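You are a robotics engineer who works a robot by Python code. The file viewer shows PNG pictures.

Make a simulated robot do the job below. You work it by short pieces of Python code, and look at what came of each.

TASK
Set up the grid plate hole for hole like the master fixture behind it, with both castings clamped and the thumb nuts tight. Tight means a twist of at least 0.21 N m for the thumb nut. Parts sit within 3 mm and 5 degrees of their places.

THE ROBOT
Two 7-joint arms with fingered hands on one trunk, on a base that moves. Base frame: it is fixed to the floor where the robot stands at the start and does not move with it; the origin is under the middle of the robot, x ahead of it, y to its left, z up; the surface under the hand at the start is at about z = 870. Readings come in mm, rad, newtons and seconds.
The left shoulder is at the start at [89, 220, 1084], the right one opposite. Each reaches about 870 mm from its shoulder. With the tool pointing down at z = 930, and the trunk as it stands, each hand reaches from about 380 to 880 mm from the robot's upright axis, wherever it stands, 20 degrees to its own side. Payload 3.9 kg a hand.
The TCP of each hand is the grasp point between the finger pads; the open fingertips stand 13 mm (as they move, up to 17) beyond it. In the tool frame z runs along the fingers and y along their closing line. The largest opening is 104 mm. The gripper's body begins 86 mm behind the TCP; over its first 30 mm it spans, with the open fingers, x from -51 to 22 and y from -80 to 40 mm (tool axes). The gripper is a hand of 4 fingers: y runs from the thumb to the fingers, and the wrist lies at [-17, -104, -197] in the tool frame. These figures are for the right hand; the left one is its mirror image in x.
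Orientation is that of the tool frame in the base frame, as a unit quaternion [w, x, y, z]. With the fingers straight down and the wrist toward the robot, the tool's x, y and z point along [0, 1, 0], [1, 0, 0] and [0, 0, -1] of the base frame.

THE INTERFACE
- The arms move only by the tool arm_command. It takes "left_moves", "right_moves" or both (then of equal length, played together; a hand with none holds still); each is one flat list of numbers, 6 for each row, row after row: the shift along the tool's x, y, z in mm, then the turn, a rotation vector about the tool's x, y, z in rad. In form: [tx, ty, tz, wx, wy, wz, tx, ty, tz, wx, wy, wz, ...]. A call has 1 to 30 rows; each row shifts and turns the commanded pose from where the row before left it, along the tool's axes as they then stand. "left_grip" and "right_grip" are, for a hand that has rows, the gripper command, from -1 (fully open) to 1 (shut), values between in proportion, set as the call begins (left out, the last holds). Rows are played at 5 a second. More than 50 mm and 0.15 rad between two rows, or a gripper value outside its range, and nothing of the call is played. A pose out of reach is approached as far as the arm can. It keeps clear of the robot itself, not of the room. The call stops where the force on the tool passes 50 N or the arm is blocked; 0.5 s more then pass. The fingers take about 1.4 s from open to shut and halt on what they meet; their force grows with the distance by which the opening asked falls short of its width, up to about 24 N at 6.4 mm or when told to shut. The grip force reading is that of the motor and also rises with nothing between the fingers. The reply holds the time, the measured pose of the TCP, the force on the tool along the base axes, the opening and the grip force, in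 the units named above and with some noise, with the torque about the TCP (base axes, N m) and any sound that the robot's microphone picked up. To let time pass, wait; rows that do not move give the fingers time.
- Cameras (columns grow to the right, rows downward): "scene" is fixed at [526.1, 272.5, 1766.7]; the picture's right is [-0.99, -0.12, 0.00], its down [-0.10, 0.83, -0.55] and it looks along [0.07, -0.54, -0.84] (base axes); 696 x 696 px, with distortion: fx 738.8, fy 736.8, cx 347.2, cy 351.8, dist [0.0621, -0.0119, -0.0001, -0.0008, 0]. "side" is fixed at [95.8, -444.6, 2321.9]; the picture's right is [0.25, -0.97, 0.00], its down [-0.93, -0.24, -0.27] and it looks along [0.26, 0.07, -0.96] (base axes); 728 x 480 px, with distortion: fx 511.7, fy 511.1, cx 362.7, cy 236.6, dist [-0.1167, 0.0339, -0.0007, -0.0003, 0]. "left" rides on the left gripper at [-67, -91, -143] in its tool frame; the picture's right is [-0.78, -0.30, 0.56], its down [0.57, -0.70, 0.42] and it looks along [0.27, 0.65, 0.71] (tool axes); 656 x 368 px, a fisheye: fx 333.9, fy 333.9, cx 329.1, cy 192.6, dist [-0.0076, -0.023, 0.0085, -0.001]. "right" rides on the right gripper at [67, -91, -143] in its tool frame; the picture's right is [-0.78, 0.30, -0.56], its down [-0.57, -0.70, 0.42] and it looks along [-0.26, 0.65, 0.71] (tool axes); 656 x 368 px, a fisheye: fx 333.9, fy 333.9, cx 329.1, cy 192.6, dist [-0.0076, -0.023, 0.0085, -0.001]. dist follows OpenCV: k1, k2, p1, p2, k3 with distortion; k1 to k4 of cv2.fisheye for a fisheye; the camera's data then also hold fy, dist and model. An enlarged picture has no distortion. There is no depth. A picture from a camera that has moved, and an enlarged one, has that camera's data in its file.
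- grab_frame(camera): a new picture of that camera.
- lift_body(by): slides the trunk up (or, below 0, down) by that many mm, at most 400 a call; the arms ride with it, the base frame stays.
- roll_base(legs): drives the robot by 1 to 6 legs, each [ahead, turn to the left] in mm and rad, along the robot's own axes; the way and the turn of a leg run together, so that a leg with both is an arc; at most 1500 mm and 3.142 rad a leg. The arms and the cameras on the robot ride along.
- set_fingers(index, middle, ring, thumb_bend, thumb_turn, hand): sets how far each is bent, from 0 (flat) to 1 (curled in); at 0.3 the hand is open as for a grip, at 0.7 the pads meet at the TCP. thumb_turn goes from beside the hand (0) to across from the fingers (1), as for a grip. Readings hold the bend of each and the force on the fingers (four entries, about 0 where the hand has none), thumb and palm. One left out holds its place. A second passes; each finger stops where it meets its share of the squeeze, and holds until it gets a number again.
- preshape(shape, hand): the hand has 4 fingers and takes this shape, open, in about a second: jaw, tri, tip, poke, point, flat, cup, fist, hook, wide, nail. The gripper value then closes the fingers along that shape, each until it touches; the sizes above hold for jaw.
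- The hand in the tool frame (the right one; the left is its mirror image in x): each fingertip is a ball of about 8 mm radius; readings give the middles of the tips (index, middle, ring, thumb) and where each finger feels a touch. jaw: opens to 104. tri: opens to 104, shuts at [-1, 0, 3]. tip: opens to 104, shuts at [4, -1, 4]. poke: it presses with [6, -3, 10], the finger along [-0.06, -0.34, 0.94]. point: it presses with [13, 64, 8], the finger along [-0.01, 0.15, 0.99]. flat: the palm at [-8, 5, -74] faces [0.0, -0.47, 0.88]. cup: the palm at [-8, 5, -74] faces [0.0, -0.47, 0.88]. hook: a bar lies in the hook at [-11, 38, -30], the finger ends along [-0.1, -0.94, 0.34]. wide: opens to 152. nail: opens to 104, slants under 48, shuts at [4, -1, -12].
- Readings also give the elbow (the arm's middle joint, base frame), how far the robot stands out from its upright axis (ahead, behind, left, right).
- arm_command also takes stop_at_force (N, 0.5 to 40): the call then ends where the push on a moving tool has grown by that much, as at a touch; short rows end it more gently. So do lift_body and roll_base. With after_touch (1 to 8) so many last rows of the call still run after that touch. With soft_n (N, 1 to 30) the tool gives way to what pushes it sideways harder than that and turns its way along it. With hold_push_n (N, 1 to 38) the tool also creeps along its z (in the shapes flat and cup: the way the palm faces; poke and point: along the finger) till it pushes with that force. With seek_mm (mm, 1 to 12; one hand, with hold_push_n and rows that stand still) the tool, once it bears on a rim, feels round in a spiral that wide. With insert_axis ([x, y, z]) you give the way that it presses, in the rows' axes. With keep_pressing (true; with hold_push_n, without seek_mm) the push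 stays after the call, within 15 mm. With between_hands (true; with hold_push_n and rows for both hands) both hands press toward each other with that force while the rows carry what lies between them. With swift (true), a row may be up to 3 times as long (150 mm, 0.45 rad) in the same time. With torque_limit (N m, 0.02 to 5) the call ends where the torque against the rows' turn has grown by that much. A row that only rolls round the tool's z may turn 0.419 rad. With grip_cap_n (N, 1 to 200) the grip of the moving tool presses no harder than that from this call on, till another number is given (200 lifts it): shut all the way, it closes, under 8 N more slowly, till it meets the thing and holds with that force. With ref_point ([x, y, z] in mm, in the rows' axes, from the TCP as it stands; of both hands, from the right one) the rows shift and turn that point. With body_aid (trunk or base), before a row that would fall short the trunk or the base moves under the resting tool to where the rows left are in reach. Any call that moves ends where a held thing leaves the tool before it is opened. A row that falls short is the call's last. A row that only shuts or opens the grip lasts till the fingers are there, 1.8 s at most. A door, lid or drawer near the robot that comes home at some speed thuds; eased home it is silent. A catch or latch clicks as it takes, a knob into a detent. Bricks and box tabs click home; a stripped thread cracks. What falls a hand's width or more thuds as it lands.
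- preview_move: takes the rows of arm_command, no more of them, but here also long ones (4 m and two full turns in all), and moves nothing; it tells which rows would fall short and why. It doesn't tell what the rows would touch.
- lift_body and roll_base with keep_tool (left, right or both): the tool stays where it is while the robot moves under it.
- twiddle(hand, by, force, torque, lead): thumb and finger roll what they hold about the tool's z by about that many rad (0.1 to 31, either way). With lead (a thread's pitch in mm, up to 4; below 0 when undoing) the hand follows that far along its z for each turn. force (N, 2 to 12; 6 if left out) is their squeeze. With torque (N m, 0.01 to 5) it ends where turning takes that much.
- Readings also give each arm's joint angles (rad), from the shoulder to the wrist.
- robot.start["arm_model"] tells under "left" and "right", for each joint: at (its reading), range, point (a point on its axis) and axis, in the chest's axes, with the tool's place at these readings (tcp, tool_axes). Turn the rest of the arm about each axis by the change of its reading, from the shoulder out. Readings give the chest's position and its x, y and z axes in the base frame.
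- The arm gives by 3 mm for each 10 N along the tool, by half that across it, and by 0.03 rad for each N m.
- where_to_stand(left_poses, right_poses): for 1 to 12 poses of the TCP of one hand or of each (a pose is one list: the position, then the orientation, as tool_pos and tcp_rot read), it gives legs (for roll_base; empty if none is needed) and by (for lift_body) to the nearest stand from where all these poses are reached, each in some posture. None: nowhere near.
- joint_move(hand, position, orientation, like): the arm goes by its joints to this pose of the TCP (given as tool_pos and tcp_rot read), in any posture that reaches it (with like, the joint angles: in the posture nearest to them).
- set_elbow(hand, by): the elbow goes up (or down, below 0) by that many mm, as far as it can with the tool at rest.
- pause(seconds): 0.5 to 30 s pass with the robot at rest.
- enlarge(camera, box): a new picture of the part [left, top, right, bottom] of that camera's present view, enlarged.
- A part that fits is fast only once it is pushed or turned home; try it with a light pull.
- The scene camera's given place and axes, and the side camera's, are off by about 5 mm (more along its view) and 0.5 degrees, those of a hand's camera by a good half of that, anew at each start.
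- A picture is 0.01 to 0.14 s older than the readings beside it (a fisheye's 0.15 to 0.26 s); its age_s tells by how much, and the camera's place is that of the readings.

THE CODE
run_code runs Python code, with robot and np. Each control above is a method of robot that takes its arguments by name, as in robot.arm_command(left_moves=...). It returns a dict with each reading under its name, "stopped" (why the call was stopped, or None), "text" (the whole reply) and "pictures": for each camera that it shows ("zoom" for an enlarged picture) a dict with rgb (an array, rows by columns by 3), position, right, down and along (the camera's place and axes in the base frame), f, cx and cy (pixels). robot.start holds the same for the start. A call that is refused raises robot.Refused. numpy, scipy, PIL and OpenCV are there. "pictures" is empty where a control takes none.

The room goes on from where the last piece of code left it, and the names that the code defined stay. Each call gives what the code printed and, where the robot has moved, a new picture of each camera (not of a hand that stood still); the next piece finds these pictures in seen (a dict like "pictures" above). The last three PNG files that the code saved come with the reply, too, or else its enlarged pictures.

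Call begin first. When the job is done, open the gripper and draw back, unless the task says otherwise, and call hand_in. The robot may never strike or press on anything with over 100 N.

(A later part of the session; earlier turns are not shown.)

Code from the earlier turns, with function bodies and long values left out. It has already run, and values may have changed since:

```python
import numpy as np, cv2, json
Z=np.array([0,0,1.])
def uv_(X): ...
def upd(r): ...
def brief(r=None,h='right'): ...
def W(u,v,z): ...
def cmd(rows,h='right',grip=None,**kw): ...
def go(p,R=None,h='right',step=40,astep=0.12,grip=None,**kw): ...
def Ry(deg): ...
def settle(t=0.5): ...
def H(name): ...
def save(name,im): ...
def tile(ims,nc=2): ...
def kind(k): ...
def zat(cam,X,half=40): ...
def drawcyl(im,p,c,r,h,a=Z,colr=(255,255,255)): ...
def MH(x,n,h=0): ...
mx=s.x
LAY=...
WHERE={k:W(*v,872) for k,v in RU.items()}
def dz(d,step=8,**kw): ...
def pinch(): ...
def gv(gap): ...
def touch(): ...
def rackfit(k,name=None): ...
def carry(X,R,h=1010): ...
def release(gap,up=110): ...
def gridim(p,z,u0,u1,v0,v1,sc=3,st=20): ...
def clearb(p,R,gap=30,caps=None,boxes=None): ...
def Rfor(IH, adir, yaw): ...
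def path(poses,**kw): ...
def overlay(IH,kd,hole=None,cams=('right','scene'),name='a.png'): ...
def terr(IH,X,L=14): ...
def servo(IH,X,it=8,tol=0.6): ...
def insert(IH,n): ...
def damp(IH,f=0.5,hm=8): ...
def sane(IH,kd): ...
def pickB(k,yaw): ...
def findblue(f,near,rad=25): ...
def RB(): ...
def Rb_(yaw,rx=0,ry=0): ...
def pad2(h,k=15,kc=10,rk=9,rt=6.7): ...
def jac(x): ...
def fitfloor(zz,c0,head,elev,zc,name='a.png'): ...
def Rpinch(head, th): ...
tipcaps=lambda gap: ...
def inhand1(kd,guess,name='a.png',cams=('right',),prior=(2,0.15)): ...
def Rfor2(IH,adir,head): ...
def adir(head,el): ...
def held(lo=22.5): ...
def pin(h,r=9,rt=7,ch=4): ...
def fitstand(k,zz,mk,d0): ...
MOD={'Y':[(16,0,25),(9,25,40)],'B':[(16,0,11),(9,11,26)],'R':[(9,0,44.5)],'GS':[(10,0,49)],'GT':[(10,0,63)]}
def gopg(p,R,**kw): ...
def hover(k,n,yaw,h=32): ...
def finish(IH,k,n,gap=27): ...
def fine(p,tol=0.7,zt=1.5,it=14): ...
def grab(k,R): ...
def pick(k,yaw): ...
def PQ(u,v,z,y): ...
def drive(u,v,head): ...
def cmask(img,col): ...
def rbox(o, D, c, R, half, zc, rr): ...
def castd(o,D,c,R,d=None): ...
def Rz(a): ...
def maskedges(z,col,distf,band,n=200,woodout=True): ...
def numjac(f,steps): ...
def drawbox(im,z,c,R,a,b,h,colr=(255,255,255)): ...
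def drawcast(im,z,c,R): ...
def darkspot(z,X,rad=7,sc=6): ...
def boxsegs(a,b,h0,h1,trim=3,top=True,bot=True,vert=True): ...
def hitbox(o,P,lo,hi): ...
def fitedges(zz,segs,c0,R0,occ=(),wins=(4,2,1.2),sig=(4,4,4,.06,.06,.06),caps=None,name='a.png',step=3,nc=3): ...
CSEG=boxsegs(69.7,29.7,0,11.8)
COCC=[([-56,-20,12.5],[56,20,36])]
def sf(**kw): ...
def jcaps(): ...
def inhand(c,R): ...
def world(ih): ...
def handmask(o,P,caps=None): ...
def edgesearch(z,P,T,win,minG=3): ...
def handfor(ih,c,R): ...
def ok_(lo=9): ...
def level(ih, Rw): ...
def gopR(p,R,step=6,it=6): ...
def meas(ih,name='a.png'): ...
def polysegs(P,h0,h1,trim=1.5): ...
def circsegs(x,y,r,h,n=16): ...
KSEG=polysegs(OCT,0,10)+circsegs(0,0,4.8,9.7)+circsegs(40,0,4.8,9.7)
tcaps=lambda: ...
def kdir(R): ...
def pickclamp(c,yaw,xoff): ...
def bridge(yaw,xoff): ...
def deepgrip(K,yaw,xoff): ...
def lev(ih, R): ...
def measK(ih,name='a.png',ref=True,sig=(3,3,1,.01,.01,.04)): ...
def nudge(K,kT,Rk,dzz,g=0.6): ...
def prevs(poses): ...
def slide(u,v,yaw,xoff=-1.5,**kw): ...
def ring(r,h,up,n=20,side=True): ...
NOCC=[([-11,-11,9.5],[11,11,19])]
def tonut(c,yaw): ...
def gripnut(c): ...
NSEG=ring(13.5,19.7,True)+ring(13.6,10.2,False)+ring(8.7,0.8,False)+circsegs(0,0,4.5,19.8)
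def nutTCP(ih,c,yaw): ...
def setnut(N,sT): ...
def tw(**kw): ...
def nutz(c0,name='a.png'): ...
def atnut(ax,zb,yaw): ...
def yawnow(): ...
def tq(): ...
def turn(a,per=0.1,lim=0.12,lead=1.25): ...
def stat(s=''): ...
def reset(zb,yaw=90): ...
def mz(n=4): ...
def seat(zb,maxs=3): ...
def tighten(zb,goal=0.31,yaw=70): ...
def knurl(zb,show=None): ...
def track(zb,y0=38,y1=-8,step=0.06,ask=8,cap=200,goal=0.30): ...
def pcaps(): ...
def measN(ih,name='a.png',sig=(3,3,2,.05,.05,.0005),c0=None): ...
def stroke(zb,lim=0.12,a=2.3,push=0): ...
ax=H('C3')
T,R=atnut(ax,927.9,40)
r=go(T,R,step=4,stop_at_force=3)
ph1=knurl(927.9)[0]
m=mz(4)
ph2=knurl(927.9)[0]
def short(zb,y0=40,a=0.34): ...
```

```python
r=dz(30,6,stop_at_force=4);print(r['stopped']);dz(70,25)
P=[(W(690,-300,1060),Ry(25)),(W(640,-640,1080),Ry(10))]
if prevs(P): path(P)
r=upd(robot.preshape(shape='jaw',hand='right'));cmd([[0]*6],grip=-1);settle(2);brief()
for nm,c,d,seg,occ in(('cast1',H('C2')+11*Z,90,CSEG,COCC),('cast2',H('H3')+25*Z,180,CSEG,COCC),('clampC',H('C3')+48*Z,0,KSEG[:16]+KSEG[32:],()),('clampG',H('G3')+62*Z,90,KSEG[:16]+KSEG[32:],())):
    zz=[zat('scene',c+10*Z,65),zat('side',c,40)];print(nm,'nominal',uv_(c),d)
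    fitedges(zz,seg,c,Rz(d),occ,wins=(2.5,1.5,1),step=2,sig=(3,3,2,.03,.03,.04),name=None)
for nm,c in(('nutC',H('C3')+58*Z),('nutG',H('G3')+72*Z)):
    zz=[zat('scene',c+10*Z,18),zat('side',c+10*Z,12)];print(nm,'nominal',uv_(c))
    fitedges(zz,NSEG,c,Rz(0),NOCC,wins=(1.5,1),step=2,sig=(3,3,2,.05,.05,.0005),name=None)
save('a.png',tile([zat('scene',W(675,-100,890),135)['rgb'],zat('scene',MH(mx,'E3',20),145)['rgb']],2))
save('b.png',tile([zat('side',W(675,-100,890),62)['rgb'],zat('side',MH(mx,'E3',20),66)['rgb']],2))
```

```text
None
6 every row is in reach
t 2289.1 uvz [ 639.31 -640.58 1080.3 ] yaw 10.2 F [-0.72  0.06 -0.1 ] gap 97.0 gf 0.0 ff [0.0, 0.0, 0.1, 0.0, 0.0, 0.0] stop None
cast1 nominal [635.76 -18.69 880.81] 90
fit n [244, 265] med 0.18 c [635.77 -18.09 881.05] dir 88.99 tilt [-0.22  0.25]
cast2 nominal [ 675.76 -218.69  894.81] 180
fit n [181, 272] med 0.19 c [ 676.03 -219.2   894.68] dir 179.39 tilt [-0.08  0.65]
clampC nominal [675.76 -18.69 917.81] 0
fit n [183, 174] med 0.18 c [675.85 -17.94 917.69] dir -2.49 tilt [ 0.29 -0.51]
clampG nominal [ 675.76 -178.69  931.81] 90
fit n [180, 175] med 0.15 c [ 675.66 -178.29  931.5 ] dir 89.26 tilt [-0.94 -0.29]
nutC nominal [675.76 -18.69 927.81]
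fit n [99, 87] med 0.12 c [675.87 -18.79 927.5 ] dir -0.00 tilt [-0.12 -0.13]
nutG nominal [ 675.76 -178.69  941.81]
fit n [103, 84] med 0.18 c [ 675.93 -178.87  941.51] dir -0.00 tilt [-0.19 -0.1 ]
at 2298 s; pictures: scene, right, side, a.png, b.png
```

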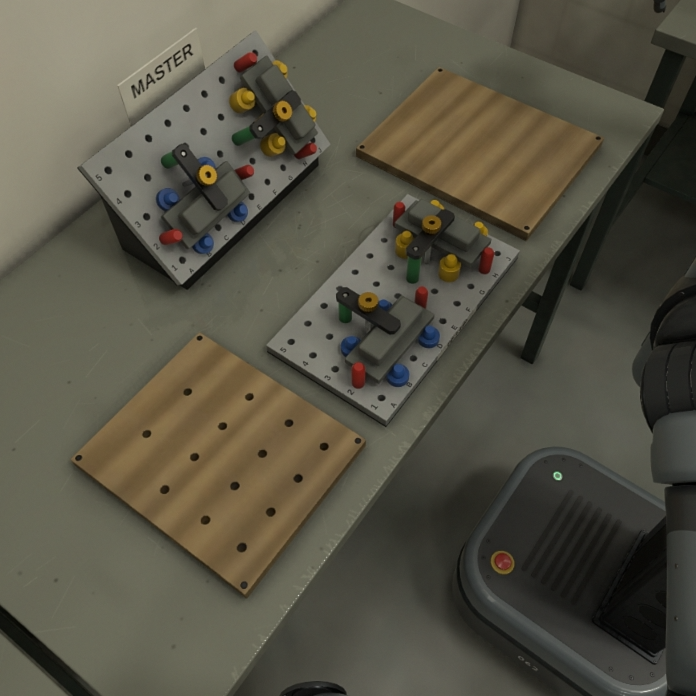

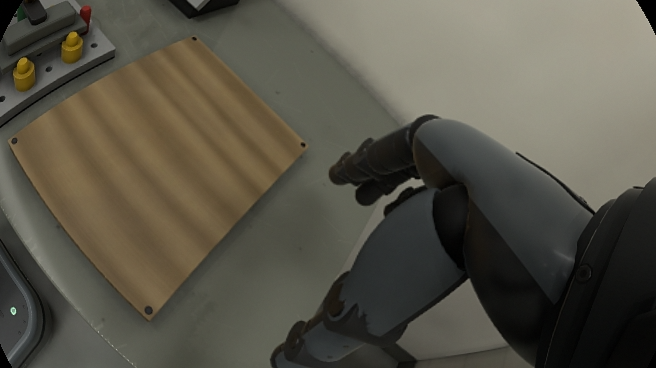

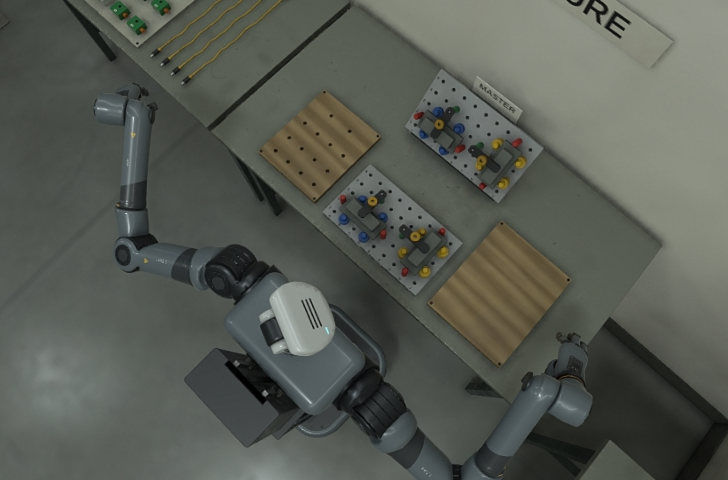

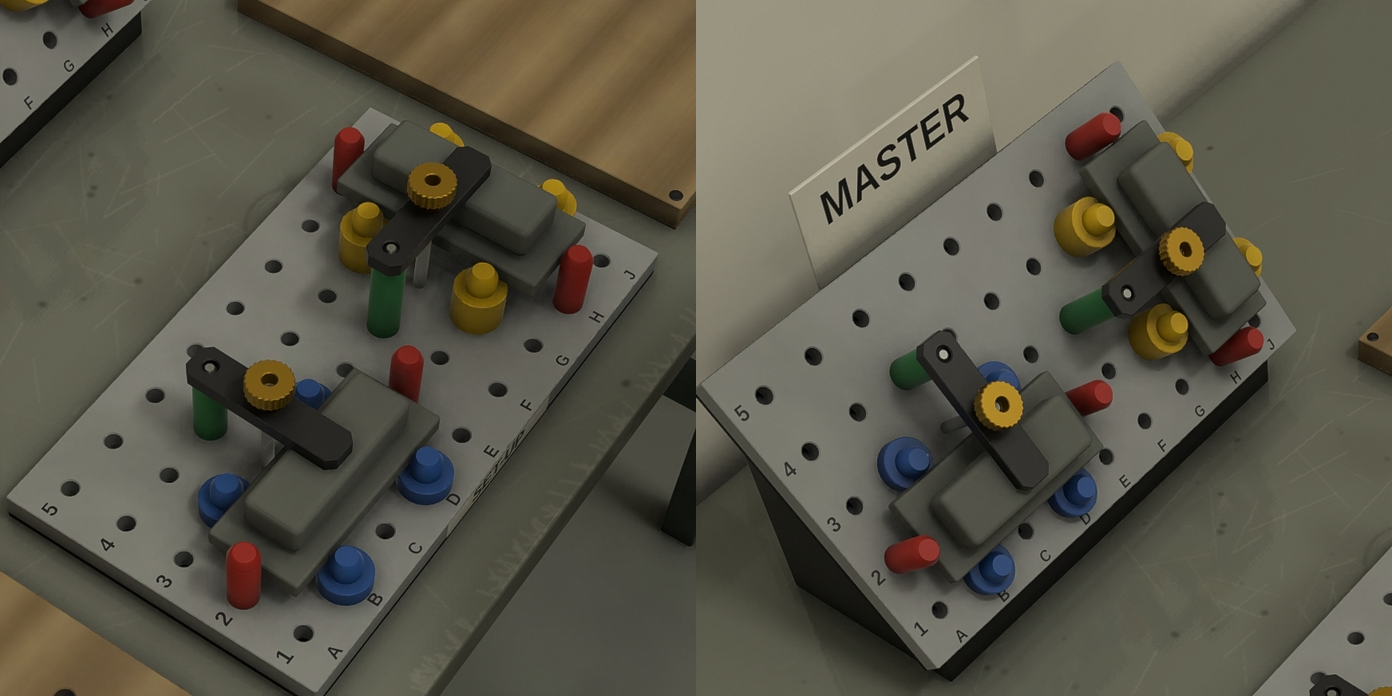

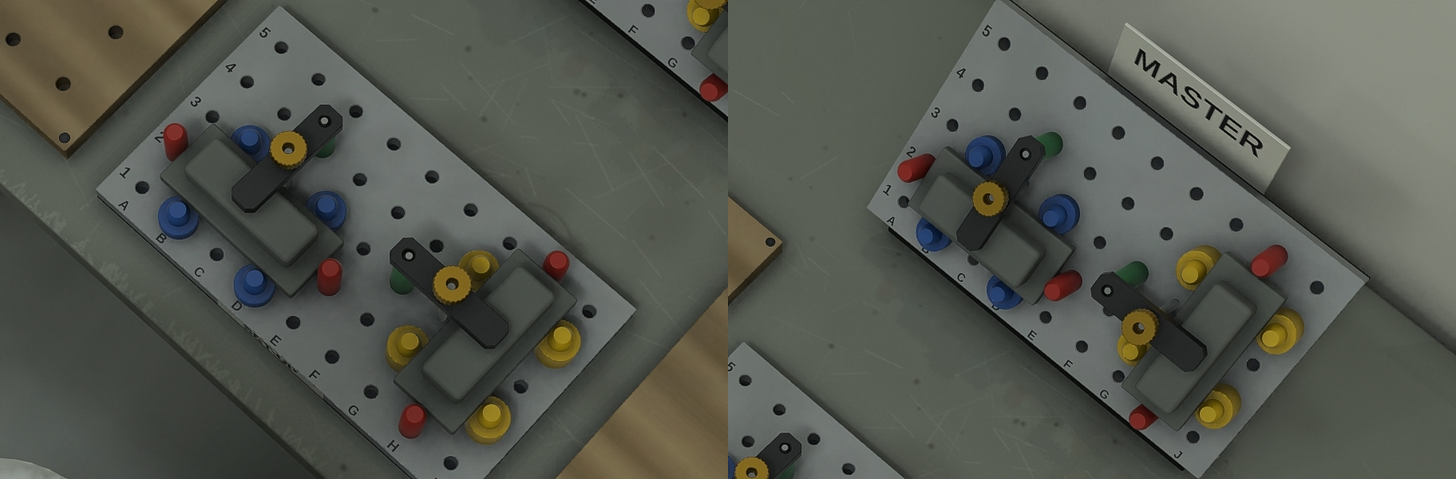

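```python
settle(1.5);brief()
zs=zat('scene',W(675,-100,890),125);zd=zat('side',W(675,-100,890),58);ims=[]
print(LAY)
halves=[]
for ctr in (W(655,-18,890),W(675,-205,900)):
    z=zat('scene',ctr,68);im=np.clip(z['rgb']*1.3,0,255).astype(np.uint8)
    for k,c in WHERE.items():
        for r_,a,b in MOD[kind(k)]:
            if b>0: drawcyl(im,z,c,r_,b,Z); drawcyl(im,z,c,r_,max(a,0),Z)
    halves.append(im)
save('a.png',tile(halves,2))
print({k:np.round(uv_(c),1).tolist() for k,c in WHERE.items()})
```

```text
t 2301.9 uvz [ 639.31 -640.58 1080.3 ] yaw 10.2 F [-0.74 -0.52 -0.1 ] gap 97.0 gf 0.0 ff [0.1, 0.1, 0.0, 0.1, 0.1, 0.1] stop None
{'A2': 'R', 'E2': 'R', 'H1': 'R', 'H5': 'R', 'B1': 'B', 'D1': 'B', 'B3': 'B', 'D3': 'B', 'G2': 'Y', 'G4': 'Y', 'J2': 'Y', 'J4': 'Y', 'C4': 'GS', 'F3': 'GT'}
{'B1': [675.8, 21.3, 869.8], 'Y2': [715.8, -258.7, 869.8], 'B3': [675.8, -58.7, 869.8], 'B4': [595.8, -58.7, 869.8], 'Y4': [635.8, -258.7, 869.8], 'R1': [595.8, -218.7, 869.8], 'R2': [755.8, -218.7, 869.8], 'R3': [635.8, -98.7, 869.8], 'R4': [635.8, 61.3, 869.8], 'GS': [715.8, -18.7, 869.8], 'GT': [675.8, -138.7, 869.8], 'Y3': [715.8, -178.7, 869.8], 'Y1': [635.8, -178.7, 869.8], 'B2': [595.8, 21.3, 869.8]}
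at 2304 s; pictures: scene, side, a.png
```

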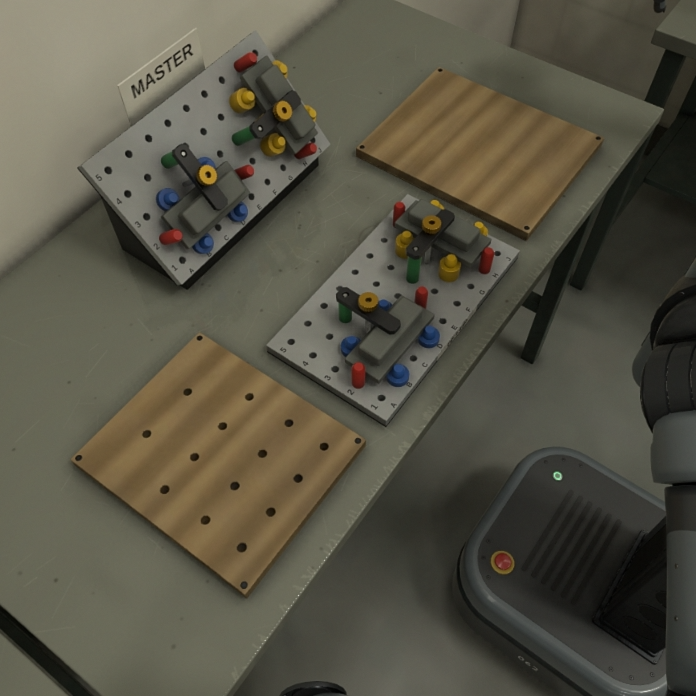

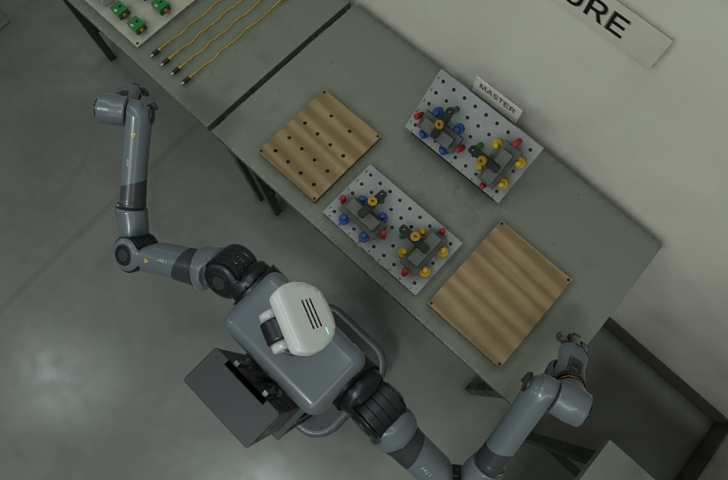

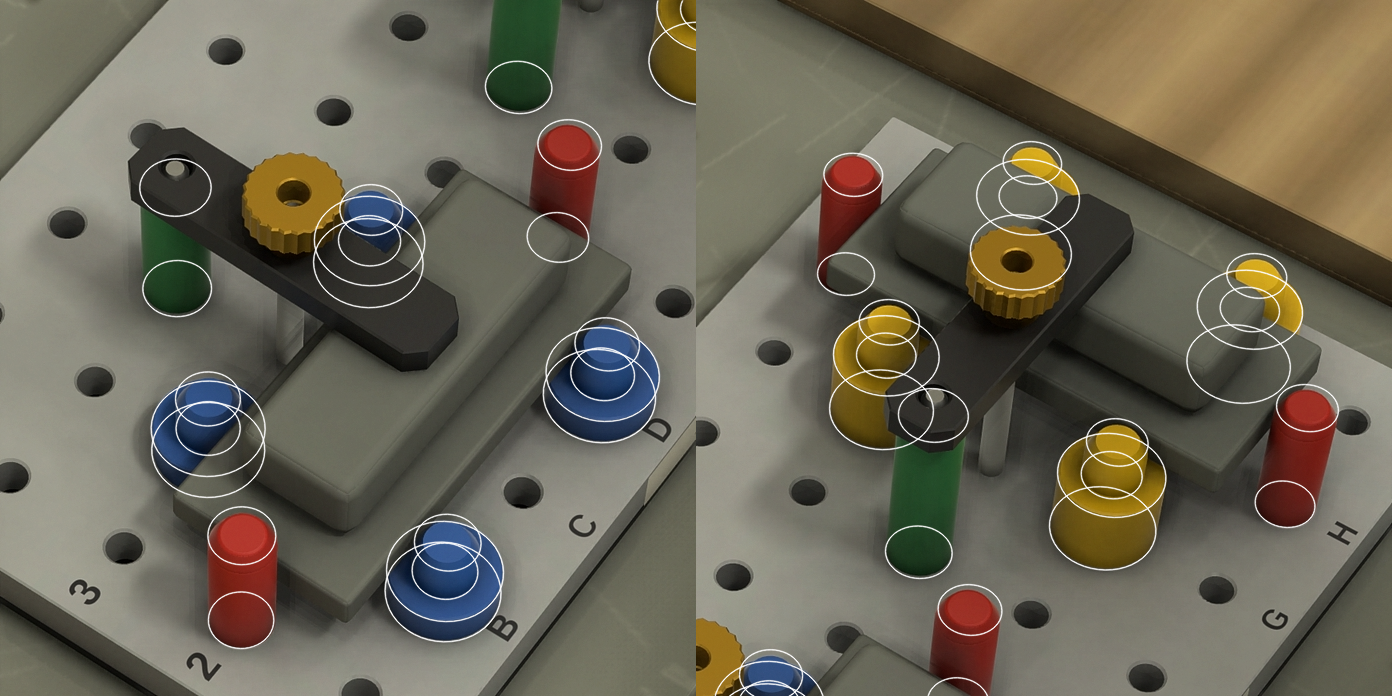

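Request:
hand_in()

```text
Handed in.
```

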